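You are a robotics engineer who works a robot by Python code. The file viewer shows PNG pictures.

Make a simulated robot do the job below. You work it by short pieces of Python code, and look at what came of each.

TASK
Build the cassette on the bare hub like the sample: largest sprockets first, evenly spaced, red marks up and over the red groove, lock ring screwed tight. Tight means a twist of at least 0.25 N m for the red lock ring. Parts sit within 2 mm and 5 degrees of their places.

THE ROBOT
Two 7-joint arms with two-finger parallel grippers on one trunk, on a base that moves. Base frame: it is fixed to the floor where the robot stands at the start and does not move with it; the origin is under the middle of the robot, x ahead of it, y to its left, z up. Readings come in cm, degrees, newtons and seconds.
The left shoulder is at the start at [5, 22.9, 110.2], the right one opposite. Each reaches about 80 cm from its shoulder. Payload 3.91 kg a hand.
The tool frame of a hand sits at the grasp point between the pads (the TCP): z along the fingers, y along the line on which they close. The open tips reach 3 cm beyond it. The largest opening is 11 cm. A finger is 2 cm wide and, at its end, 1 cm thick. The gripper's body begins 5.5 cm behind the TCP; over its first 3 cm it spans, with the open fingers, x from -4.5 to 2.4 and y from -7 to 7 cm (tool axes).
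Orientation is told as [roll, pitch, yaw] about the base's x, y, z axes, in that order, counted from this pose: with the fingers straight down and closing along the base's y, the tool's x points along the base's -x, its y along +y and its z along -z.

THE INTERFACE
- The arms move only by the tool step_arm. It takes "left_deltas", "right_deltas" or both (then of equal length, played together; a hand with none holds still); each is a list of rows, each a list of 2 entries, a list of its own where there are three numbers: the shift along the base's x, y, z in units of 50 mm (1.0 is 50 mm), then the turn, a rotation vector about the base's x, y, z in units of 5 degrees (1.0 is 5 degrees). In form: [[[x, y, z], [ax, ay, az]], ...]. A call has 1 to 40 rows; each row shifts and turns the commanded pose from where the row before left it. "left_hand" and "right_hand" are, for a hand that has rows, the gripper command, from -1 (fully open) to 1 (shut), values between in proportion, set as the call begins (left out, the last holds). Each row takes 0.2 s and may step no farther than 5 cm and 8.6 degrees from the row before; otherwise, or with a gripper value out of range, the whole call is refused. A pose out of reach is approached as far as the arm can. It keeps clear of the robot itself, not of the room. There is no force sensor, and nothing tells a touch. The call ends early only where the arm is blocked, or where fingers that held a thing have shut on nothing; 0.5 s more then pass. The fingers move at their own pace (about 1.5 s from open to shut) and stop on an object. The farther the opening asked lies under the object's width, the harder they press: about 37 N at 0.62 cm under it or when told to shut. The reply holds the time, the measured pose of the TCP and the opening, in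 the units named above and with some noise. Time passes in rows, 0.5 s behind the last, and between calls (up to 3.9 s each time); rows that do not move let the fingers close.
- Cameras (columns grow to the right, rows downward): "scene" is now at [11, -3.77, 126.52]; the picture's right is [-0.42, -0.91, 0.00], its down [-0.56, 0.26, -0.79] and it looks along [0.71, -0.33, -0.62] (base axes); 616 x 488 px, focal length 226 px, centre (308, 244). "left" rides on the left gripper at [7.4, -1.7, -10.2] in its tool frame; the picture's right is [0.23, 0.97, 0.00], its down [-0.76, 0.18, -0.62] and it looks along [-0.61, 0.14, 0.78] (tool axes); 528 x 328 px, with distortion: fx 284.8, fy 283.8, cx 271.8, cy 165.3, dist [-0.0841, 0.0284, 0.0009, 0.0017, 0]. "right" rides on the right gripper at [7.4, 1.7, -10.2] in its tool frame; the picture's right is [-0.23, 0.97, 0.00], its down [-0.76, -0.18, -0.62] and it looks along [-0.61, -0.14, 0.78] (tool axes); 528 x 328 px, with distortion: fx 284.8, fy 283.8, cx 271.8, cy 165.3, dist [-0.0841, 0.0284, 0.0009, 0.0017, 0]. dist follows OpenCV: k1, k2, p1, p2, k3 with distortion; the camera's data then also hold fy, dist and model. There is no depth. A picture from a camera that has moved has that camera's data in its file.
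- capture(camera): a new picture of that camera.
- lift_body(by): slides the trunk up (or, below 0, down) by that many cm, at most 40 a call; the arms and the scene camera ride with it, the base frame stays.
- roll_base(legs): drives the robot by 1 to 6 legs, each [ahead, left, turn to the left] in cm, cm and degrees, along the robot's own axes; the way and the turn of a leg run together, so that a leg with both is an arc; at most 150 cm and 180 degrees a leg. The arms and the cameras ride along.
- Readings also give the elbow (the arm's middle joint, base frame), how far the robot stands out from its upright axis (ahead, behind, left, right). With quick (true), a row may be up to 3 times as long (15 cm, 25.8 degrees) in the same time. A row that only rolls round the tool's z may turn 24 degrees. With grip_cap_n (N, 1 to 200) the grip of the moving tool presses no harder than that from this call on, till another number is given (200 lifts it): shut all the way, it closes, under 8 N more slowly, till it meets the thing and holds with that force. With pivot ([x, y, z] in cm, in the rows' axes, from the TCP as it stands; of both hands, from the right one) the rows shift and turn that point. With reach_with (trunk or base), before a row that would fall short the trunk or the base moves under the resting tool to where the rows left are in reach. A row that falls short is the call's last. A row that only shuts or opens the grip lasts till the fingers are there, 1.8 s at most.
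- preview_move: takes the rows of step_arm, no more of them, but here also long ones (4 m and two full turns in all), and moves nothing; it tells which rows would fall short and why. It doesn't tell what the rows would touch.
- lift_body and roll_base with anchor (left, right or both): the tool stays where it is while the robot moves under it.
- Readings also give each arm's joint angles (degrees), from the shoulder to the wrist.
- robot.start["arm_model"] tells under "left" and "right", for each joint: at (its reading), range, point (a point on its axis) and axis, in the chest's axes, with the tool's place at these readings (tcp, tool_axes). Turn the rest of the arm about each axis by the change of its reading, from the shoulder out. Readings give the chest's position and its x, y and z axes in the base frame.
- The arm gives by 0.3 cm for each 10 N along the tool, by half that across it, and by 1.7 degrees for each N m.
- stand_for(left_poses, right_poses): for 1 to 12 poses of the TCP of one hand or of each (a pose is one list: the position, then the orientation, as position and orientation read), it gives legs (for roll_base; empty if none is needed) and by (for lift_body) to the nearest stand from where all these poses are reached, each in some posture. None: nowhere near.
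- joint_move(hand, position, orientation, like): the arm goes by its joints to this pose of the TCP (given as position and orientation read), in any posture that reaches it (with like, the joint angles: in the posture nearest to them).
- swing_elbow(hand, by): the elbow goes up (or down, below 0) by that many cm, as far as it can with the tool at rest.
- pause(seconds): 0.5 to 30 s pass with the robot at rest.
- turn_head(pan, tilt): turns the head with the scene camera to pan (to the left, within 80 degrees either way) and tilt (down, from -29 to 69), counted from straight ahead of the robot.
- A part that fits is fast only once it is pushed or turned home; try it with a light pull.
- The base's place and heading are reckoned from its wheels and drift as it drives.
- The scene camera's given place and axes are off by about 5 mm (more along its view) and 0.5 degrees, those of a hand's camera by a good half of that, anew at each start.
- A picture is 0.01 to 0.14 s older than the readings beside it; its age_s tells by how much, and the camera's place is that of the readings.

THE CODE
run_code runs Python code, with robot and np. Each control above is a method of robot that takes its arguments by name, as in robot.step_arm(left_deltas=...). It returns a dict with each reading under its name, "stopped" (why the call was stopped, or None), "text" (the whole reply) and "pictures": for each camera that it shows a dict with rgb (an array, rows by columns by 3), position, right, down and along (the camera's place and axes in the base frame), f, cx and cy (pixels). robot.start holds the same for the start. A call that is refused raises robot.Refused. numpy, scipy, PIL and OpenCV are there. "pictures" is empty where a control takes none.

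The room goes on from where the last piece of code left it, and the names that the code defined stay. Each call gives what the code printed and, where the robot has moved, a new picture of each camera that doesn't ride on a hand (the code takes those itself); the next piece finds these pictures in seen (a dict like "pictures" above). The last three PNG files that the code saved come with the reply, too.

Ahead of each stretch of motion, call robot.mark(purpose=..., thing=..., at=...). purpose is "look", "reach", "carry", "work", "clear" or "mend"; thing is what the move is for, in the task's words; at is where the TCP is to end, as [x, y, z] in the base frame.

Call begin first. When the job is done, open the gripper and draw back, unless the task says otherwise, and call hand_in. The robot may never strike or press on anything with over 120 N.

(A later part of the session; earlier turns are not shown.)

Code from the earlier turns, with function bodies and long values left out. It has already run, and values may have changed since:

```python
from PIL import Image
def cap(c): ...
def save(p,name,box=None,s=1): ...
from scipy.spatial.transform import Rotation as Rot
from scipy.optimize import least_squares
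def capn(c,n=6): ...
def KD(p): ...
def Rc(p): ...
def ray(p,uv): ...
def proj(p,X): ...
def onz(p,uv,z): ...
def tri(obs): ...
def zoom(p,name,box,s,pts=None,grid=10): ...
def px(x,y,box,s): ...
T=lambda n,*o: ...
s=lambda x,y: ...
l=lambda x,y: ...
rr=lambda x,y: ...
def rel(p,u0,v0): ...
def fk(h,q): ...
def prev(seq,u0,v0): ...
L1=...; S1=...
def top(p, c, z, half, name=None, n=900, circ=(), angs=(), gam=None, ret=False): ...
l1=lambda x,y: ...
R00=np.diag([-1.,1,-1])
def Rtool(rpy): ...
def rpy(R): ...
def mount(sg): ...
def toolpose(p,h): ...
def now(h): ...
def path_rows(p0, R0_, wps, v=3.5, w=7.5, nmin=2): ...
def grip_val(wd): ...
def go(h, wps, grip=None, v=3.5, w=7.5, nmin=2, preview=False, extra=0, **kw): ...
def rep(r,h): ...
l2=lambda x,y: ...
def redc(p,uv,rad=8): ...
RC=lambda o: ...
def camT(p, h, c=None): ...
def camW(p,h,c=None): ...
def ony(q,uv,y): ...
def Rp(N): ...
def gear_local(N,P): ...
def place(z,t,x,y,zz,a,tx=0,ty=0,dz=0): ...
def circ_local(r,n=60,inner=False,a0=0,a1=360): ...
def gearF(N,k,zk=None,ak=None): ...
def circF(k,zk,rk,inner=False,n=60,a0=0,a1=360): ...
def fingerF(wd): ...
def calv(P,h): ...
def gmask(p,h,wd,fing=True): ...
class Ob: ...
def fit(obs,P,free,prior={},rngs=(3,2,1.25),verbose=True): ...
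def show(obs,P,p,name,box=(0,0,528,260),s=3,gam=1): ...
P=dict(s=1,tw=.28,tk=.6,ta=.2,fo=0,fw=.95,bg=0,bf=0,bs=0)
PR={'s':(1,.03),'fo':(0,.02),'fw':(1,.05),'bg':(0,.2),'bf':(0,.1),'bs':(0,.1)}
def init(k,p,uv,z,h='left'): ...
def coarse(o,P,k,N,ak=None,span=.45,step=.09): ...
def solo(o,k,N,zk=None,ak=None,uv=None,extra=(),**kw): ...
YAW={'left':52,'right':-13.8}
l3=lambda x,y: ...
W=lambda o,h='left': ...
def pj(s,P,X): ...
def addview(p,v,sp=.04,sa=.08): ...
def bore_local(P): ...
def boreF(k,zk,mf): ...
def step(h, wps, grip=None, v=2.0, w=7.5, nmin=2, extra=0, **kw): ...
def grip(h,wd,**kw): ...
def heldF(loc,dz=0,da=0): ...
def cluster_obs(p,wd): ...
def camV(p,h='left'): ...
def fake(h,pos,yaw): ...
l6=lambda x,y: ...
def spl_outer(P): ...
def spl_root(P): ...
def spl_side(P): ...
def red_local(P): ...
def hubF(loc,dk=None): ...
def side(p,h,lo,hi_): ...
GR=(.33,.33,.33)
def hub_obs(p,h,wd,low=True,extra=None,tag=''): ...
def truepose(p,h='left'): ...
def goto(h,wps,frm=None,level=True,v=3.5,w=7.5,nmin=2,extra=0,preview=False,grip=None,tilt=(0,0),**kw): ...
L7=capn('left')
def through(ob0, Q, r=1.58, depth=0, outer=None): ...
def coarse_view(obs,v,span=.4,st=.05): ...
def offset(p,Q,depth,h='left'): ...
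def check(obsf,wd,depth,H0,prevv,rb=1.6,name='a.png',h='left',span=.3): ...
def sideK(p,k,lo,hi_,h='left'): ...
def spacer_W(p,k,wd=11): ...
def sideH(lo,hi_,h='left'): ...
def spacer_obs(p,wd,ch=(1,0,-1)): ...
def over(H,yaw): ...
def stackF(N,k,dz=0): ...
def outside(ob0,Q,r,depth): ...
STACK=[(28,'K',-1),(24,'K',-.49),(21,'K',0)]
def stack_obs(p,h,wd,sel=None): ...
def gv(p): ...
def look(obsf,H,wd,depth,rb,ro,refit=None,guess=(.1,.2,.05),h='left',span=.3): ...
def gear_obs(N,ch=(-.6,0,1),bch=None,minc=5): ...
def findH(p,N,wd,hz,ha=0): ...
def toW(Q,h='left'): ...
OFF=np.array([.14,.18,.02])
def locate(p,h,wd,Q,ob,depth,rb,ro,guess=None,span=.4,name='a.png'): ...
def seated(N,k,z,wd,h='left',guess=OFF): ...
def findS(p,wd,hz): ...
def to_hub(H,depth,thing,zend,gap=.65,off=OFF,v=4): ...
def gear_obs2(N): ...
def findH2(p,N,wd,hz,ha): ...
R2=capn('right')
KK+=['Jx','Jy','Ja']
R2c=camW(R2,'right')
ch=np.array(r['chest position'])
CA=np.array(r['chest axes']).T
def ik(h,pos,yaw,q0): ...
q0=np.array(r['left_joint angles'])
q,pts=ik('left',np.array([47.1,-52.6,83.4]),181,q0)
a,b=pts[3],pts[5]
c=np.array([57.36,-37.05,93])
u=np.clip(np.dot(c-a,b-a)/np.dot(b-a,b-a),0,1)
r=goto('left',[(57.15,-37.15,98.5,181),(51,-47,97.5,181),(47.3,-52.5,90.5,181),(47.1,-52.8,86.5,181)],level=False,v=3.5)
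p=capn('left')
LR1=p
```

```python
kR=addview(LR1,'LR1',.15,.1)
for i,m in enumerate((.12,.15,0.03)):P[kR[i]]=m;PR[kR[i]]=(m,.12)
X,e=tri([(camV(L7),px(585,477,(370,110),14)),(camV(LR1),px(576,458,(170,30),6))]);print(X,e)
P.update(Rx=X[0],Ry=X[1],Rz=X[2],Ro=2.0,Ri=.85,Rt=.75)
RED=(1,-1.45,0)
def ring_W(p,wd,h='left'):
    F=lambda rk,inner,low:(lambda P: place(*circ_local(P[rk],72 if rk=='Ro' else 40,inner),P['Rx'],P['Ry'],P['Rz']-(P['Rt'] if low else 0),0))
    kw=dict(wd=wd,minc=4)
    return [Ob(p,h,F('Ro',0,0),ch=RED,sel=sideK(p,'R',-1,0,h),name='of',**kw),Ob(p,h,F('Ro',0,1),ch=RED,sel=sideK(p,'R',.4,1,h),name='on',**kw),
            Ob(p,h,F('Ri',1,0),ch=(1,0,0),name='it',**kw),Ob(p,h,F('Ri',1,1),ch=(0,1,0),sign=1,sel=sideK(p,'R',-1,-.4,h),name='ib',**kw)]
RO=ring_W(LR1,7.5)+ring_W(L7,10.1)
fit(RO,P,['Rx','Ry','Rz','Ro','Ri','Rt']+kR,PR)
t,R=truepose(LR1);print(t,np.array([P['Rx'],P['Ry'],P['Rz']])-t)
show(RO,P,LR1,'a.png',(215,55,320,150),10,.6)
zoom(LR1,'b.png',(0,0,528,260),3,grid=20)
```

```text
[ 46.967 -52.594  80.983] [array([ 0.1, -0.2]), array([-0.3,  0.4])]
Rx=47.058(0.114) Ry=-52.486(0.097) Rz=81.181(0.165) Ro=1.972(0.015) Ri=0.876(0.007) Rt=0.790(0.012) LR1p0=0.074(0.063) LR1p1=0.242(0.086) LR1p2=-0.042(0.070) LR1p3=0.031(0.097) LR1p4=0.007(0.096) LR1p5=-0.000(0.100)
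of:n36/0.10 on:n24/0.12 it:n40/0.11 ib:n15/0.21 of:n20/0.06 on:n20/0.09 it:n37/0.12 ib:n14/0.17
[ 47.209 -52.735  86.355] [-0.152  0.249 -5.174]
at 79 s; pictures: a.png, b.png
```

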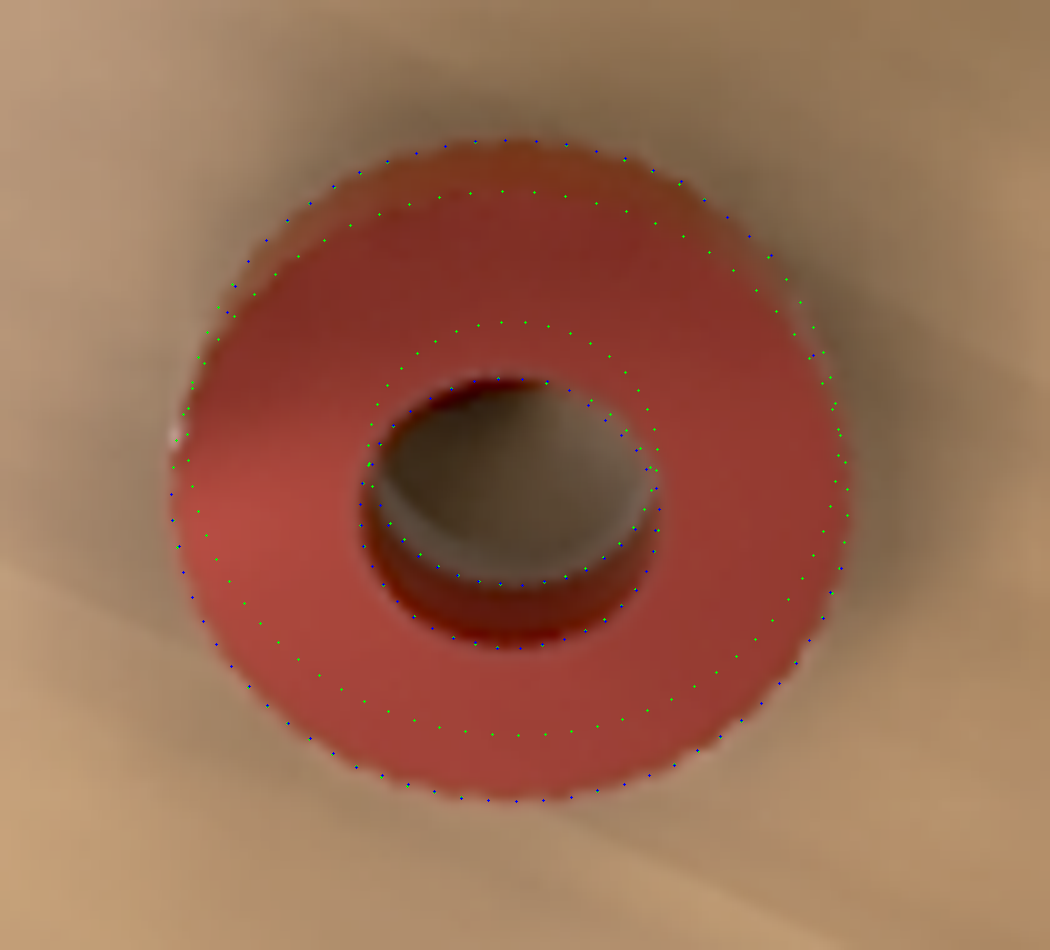

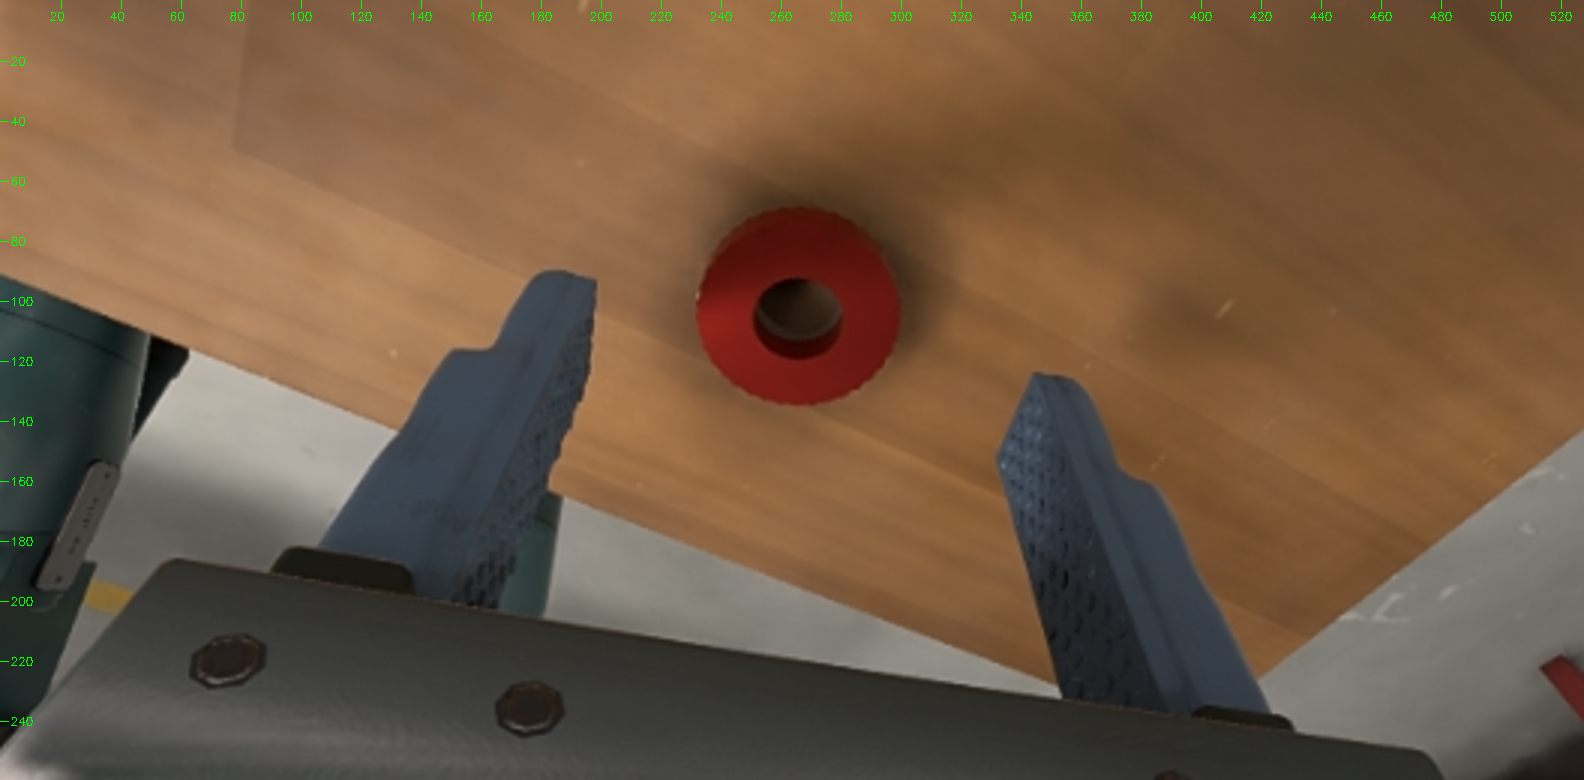

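```python
def ring_obs(p,wd):
    F=lambda rk,inner,low:(lambda Q:heldF(lambda Q:circ_local(Q[rk],72 if rk=='Ro' else 40,inner),-Q['Rt']*low)(Q))
    kw=dict(wd=wd,minc=4)
    return [Ob(p,'left',F('Ro',0,0),'H',ch=RED,sel=sideH(-1,0),name='of',**kw),Ob(p,'left',F('Ro',0,1),'H',ch=RED,sel=sideH(.4,1),name='on',**kw),
            Ob(p,'left',F('Ri',1,0),'H',ch=(1,0,0),name='it',**kw),Ob(p,'left',F('Ri',1,1),'H',ch=(0,1,0),sign=1,sel=sideH(-1,-.4),name='ib',**kw)]
r=step('left',[(-0.17,0.2,-1.8,0),(-0.19,0.21,-2.88,0)],v=1.0,grip=5.4)
p=capn('left');LR2=p;k2=addview(LR2,'LR2',.1,.1)
for i in range(3):P[k2[i]]=P[kR[i]];PR[k2[i]]=(P[kR[i]],.1)
RO2=ring_W(LR2,5.4);coarse_view(RO2[:3],'LR2',.3);fit(RO2,P,k2,PR)
fit(RO+RO2,P,['Rx','Ry','Rz','Ro','Ri','Rt']+kR+k2,PR,rngs=(1.25,))
t,R=truepose(LR2);Q=dict(P);d=R00@R.T@(np.array([P['Rx'],P['Ry'],P['Rz']])-t);Q.update(hx=d[0],hy=d[1],hz=d[2],ha=0,htx=0,hty=0)
ob=ring_obs(p,5.4);fit(ob,Q,['hx','hy','hz']);show(ob,Q,p,'a.png',(170,50,370,200),6,.7)
```

```text
stopped None | read [46.86, -52.7, 83.54] [-0.2, -0.2, -178.9] w 5.41 | cam [ 46.844 -52.715  83.651] [  -0.245   -0.063 -178.846] | q [89.1, -22.9, -106.4, 54.0, -80.9, 76.8, 91.0] chest [10.85, -24.43, 110.21] t 79.6
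LR2p0=0.156(0.008) LR2p1=0.177(0.005) LR2p2=-0.024(0.012) LR2p3=0.008(0.095) LR2p4=-0.007(0.094) LR2p5=-0.000(0.100)
of:n36/0.12 on:n24/0.13 it:n37/0.16 ib:n15/0.18
Rx=47.053(0.073) Ry=-52.489(0.061) Rz=81.173(0.104) Ro=1.973(0.011) Ri=0.876(0.005) Rt=0.786(0.008) LR1p0=0.072(0.040) LR1p1=0.239(0.054) LR1p2=-0.045(0.048) LR1p3=0.028(0.097) LR1p4=0.014(0.096) LR1p5=-0.000(0.100) LR2p0=0.153(0.040) LR2p1=0.174(0.053) LR2p2=-0.029(0.052) LR2p3=0.005(0.095) LR2p4=0.001(0.094) LR2p5=-0.000(0.100)
of:n36/0.10 on:n24/0.12 it:n40/0.10 ib:n15/0.18 of:n20/0.05 on:n20/0.10 it:n37/0.13 ib:n14/0.17 of:n36/0.11 on:n24/0.14 it:n37/0.17 ib:n15/0.15
hx=-0.060(0.007) hy=-0.037(0.003) hz=-2.451(0.012)
of:n36/0.14 on:n24/0.17 it:n36/0.18 ib:n14/0.17
at 80 s; pictures: scene, a.png
```

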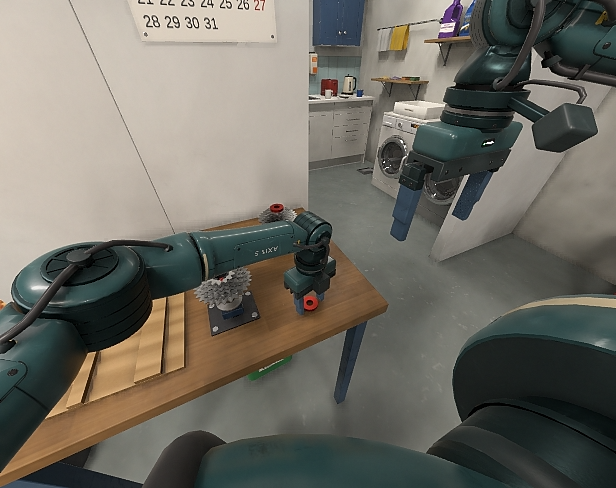

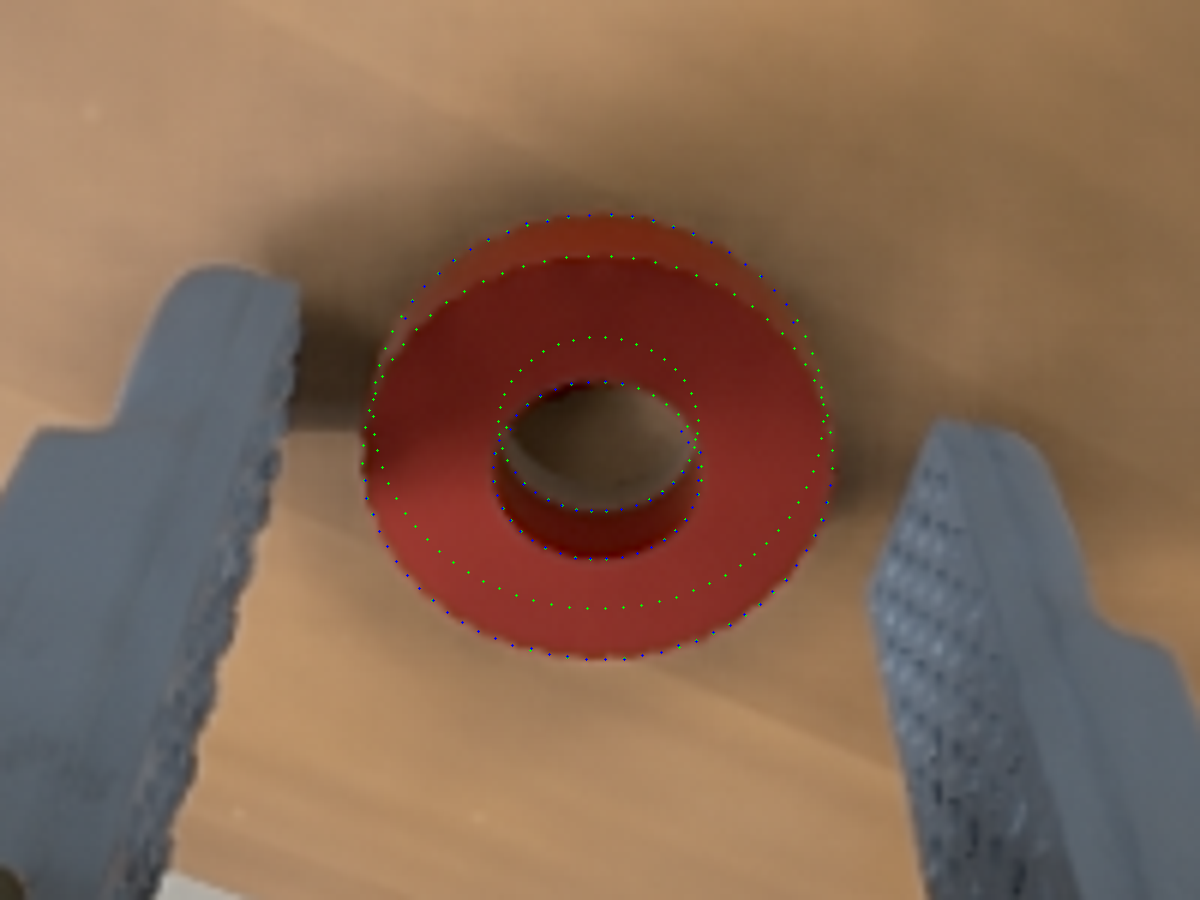

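```python
r=grip('left',0,grip_cap_n=35);wd=r['left_grip_width']
p=capn('left');LR3=p;ob=ring_obs(p,wd);fit(ob,Q,['hx','hy','hz']);HR=dict(Q);show(ob,Q,p,'a.png',(200,75,340,175),9,.7)
fit(ob,Q,['hx','hy','hz','htx','hty'])
print(*tri([(camV(L7),px(1473,617,(0,0),3)),(R2c,px(724,197,(0,0),3))]))
im1=top(camV(L7),(46,-54),79.8,9,None,600);im2=top(camV(LR1),(46,-54),79.8,9,None,600);Image.fromarray(np.hstack([im1,im2])).save('b.png')
```

```text
stopped None | read [46.86, -52.7, 83.55] [-0.2, -0.2, -178.9] w 3.83 | cam [ 46.836 -52.717  83.66 ] [  -0.23    -0.049 -178.855] | q [89.2, -22.9, -106.4, 54.0, -80.8, 76.8, 91.0] chest [10.85, -24.42, 110.21] t 80.7
hx=-0.045(0.009) hy=0.016(0.003) hz=-2.458(0.015)
of:n24/0.21 on:n22/0.21 it:n36/0.20 ib:n14/0.20
hx=-0.047(0.011) hy=0.016(0.005) hz=-2.451(0.021) htx=-0.144(0.371) hty=0.156(0.332)
of:n24/0.20 on:n22/0.20 it:n37/0.22 ib:n14/0.22
[ 35.235 -68.579  79.718] [array([ 0.6, -0.1]), array([ 0.2, -0.5])]
at 81 s; pictures: scene, a.png, b.png
```

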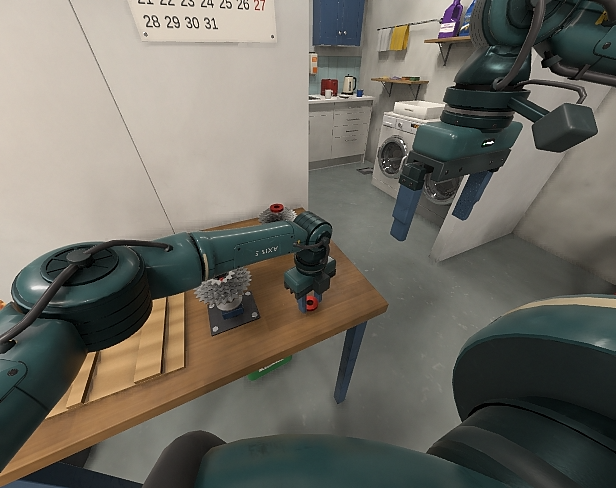

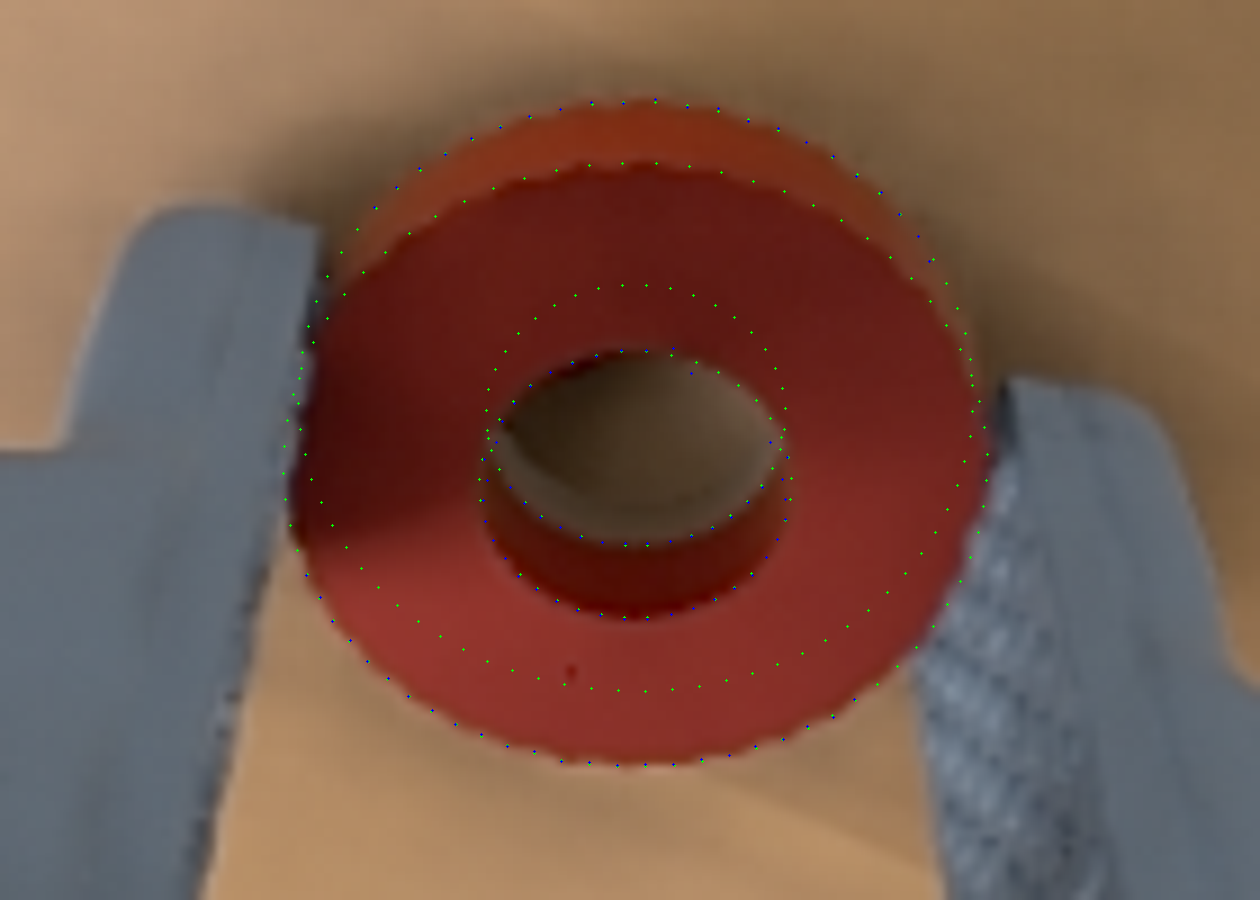

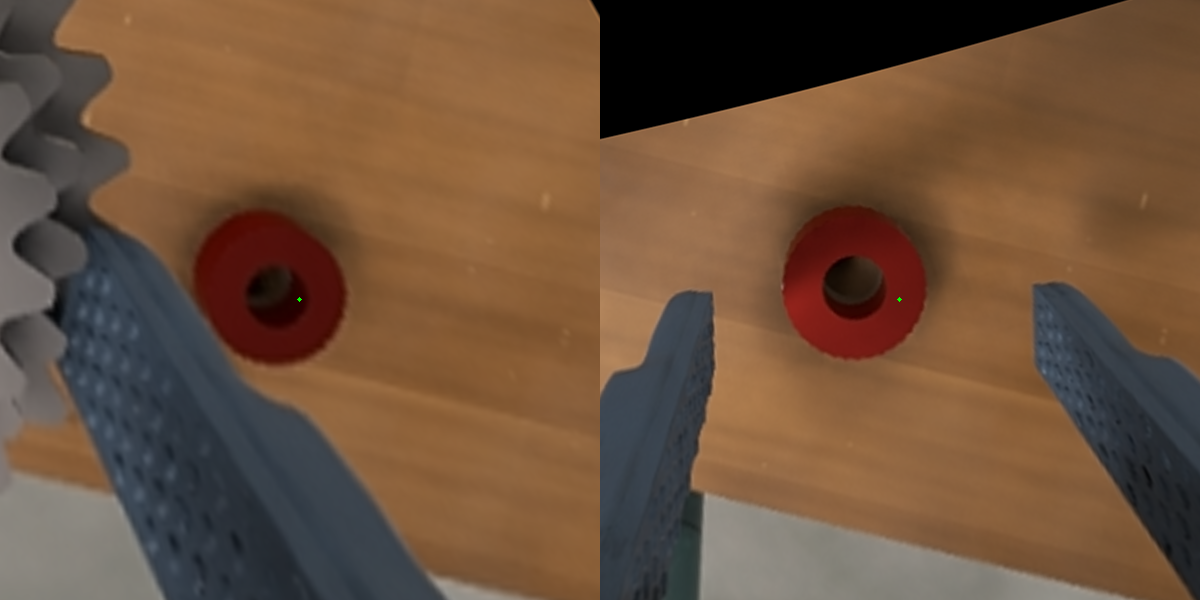

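```python
HR['hy']=0.008
yaw=258;x,y=over(HR,yaw)-OFF[:2];t,R=now('left')
robot.mark(purpose='carry',thing='red lock ring',at=[float(x),float(y),96.8])
YAW['left']=181.1
r=goto('left',[(t[0],t[1],86.5,181.1),(47.8,-51.3,95.5,190),(53.5,-42.8,99.8,228),(x,y,97.75,yaw)],level=False,v=3.5)
HR['ha']=P['Ha']-yaw
p,Q,e,tl=look(ring_obs,HR,wd,1.3,0,2.0,guess=OFF,span=.5)
```

```text
stopped None | read [57.31, -37.11, 97.59] [0.1, -0.1, -102.0] w 3.83 | cam [ 57.449 -37.233  97.716] [   0.103    0.053 -102.184] | q [108.9, 8.1, -104.7, 78.4, -69.2, 82.6, 158.2] chest [10.85, -24.43, 110.19] t 84.0
V37p0=-0.041(0.015) V37p1=0.118(0.018) V37p2=0.019(0.011) V37p3=0.029(0.082) V37p4=0.029(0.073) V37p5=0.032(0.094) Kx=57.372(0.014) Ky=-37.130(0.016) Ka=165.878(0.100) Mx=57.334(0.015) My=-37.064(0.016) Ma=165.386(0.168) Nx=57.355(0.015) Ny=-37.020(0.016) Na=165.851(0.185) Jx=57.365(0.016) Jy=-37.019(0.016) Ja=165.841(0.235)
K28:n124/0.35 K24:n77/0.45 K21:n66/0.48 K18:n57/0.57 K15:n35/0.38 K13:n30/0.47
true tool [ 57.408 -37.115  97.735] [   0.068    0.076 -102.152] | to hub top [-0.074  0.016 -0.826  0.152] | level by [-0.06   0.083]
at 84 s; pictures: scene, a.png, b.png
```

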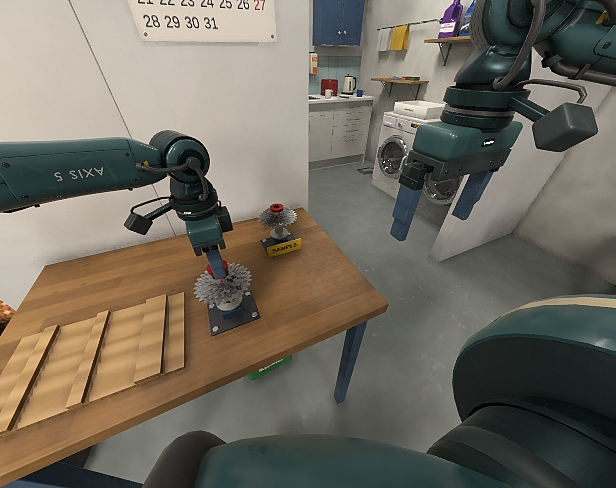

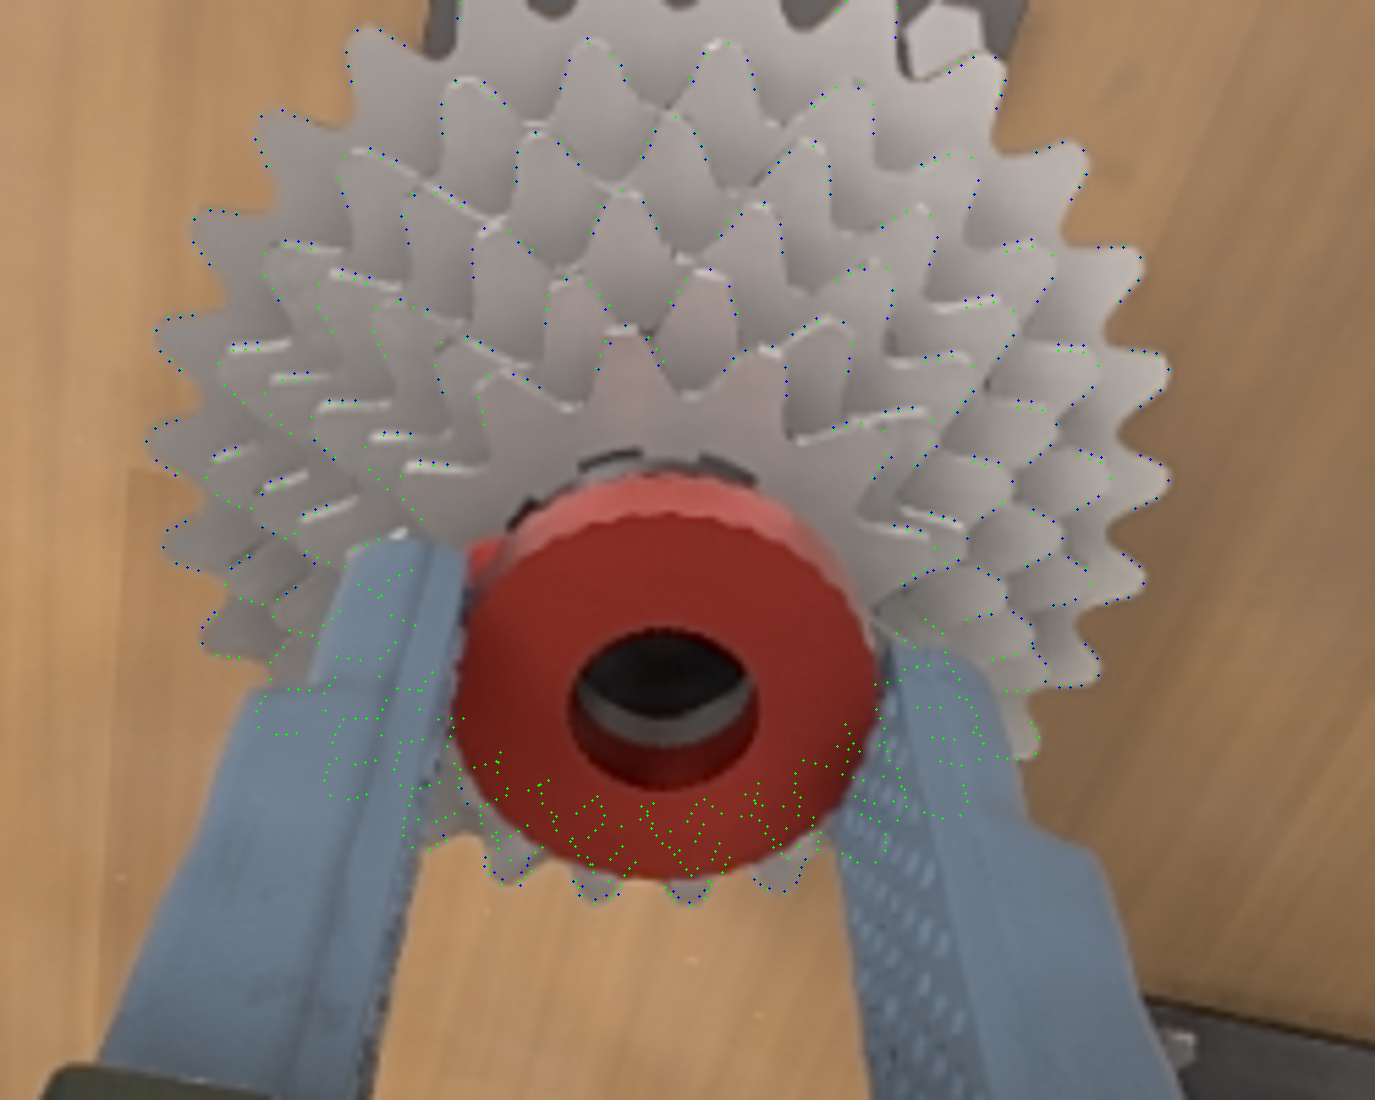

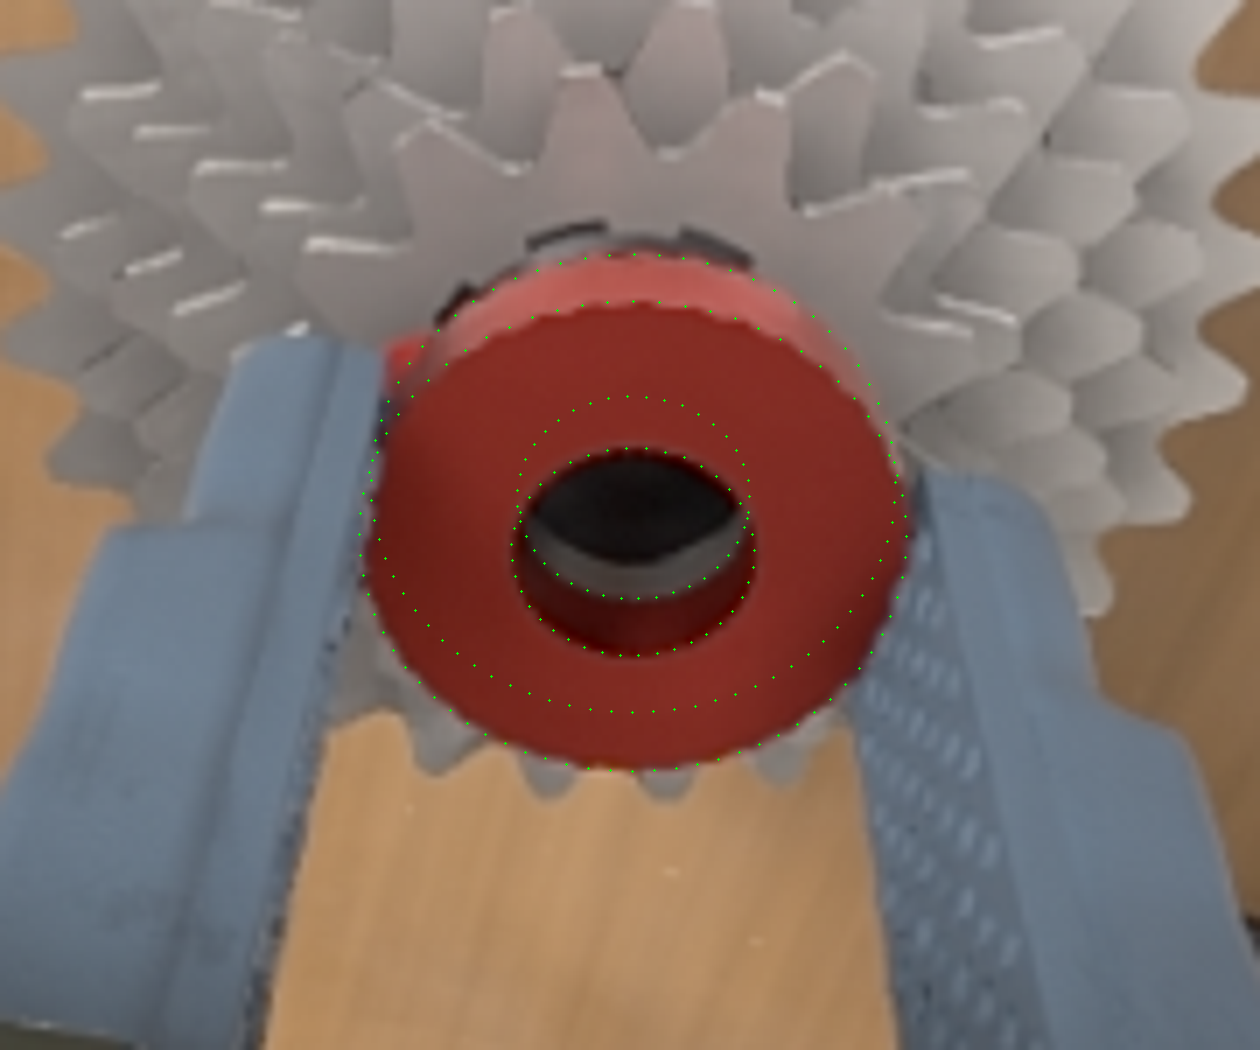

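```python
Q['Rs']=1.35
os_=Ob(p,'left',lambda Q:heldF(lambda Q:circ_local(Q['Ri'],60,True),-Q['Rs'])(Q),'H',ch=GR,sel=sideH(-1,-.65),wd=wd,minc=4);fit([os_],Q,['Rs'])
PR.update(Kx=(57.372,.015),Ky=(-37.075,.015))
r=step('left',[(-0.06,0,-0.4,0),(-0.06,0,-0.7,0)],v=.4)
p,Q,e,tl=look(ring_obs,HR,wd,1.35,0,2.0,guess=(0,.15,0),span=.3)
```

```text
Rs=1.299(0.010)
:n16/0.25
stopped None | read [57.25, -37.29, 97.01] [0.0, 0.0, -102.2] w 3.83 | cam [ 57.207 -37.262  97.11 ] [   0.098   -0.056 -102.159] | q [108.4, 8.1, -105.1, 79.0, -69.7, 81.9, 158.6] chest [10.85, -24.42, 110.19] t 84.8
V38p0=0.089(0.013) V38p1=0.162(0.017) V38p2=-0.060(0.011) V38p3=0.093(0.083) V38p4=0.052(0.074) V38p5=0.015(0.094) Kx=57.371(0.011) Ky=-37.124(0.015) Ka=165.963(0.100) Mx=57.348(0.013) My=-37.034(0.015) Ma=165.629(0.131) Nx=57.357(0.015) Ny=-37.018(0.016) Na=165.814(0.207) Jx=57.369(0.015) Jy=-37.011(0.016) Ja=166.008(0.234)
K28:n127/0.35 K24:n67/0.59 K21:n70/0.44 K18:n47/0.31 K15:n38/0.60 K13:n24/0.42
true tool [ 57.296 -37.1    97.051] [   0.027    0.024 -102.144] | to hub top [ 0.041  0.004 -0.091  0.144] | level by [-0.018  0.032]
at 85 s; pictures: scene, a.png, b.png
```

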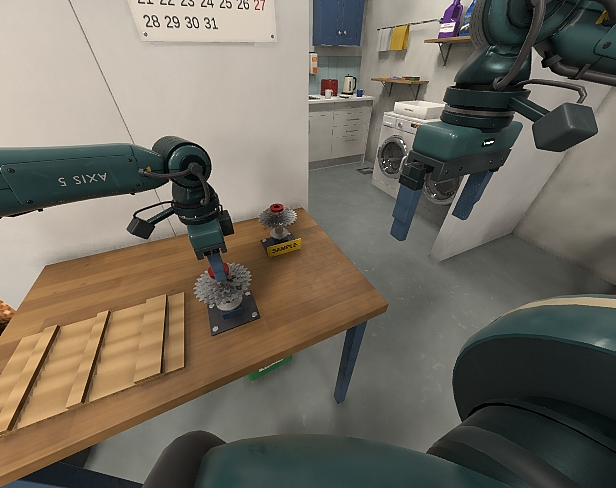

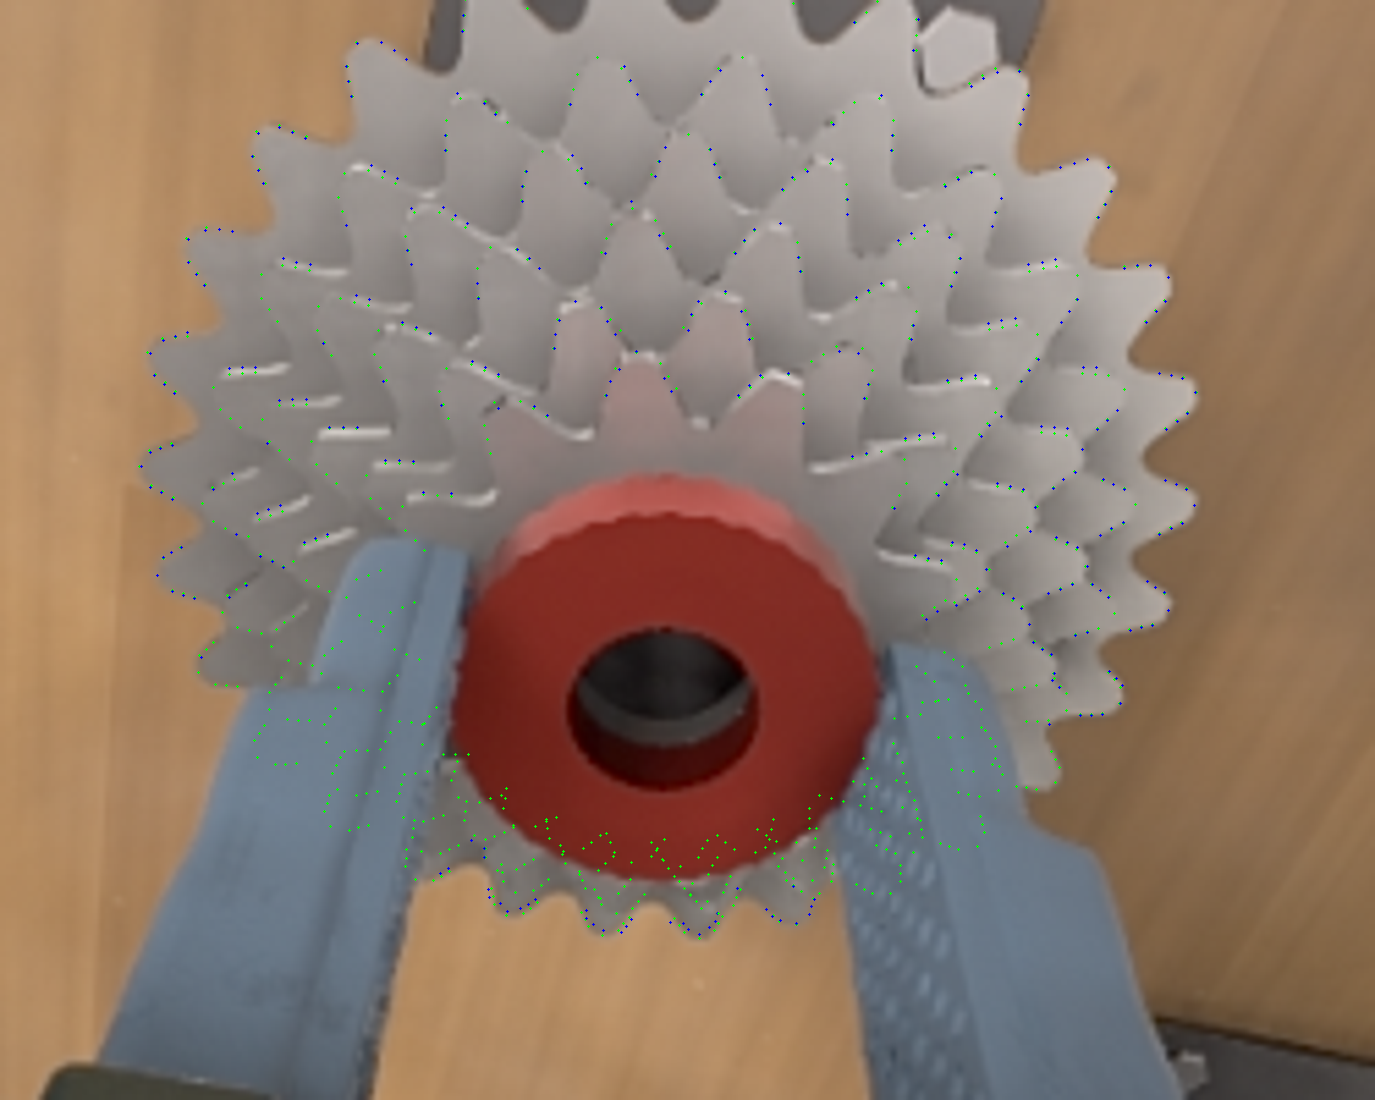

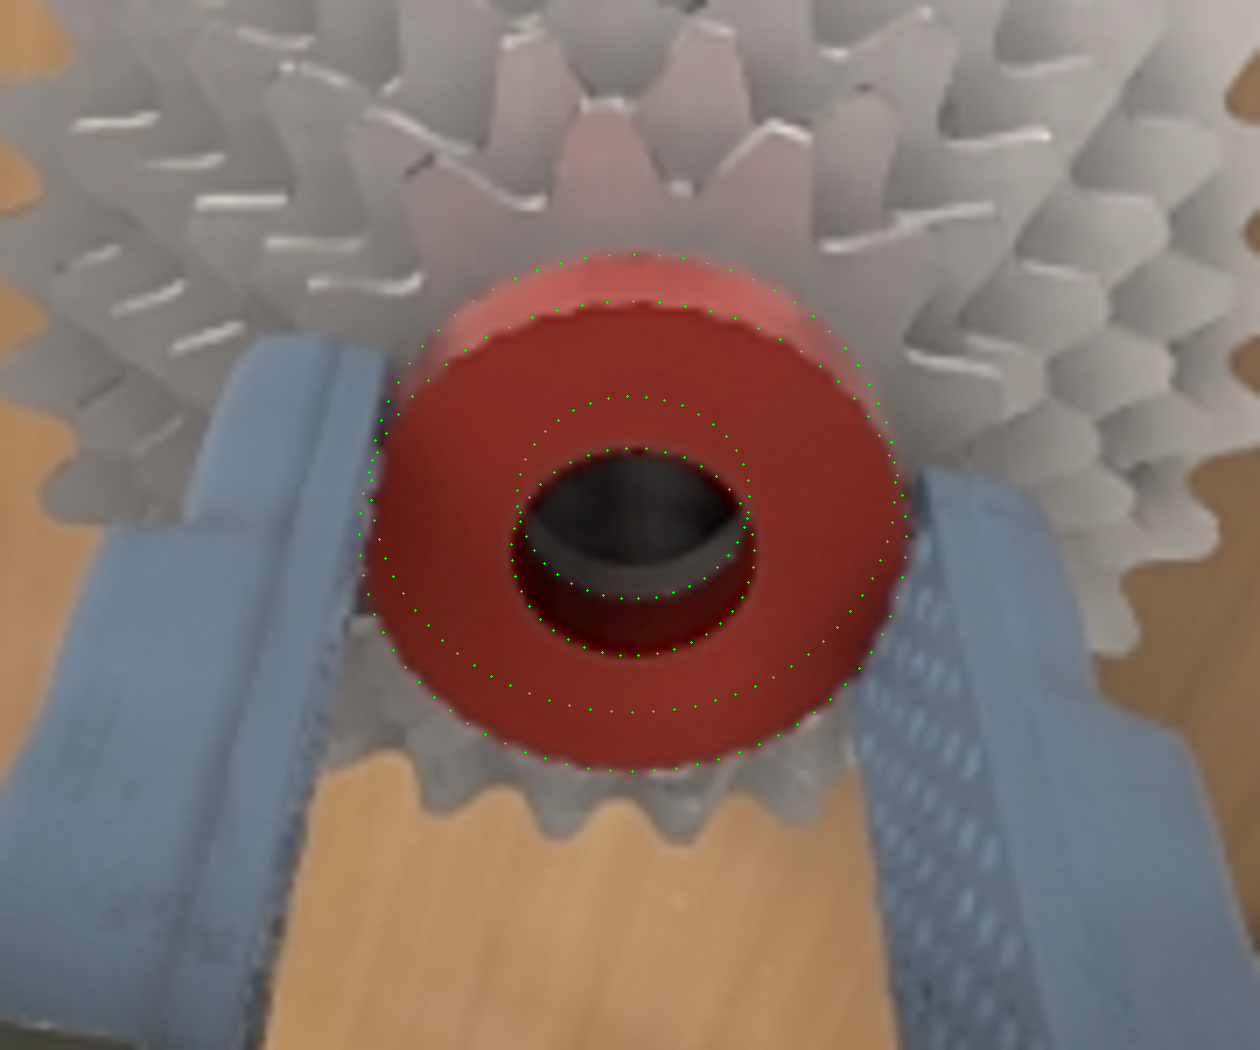

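```python
r=step('left',[(0.03,0,-0.1,0),(0.03,0,-0.45,0)],v=.2)
p,Q,e,tl=look(ring_obs,HR,wd,1.3,0,2.0,refit=['hx','hy','hz'],guess=(0.05,.15,0),span=.3)
```

```text
stopped None | read [57.15, -37.2, 96.64] [0.0, -0.1, -102.2] w 3.78 | cam [ 57.267 -37.187  96.696] [   0.093   -0.028 -102.316] | q [108.0, 8.2, -105.2, 78.9, -69.9, 81.6, 158.5] chest [10.85, -24.41, 110.19] t 85.8
hx=0.098(0.009) hy=0.018(0.003) hz=-2.451(0.015)
of:n25/0.28 on:n23/0.25 it:n40/0.11 ib:n15/0.13
V39p0=0.110(0.013) V39p1=0.132(0.017) V39p2=0.063(0.011) V39p3=0.017(0.080) V39p4=0.098(0.078) V39p5=0.023(0.094) Kx=57.369(0.011) Ky=-37.129(0.016) Ka=165.861(0.099) Mx=57.351(0.013) My=-37.033(0.016) Ma=165.577(0.138) Nx=57.356(0.014) Ny=-37.016(0.016) Na=165.802(0.185) Jx=57.369(0.015) Jy=-37.011(0.016) Ja=165.980(0.221)
K28:n130/0.35 K24:n70/0.48 K21:n64/0.38 K18:n47/0.41 K15:n35/0.43 K13:n26/0.37
true tool [ 57.377 -37.055  96.759] [  -0.007   -0.032 -102.293] | to hub top [-0.016  0.103  0.143  0.293] | level by [ 0.03  -0.013]
at 86 s; pictures: scene, a.png, b.png
```

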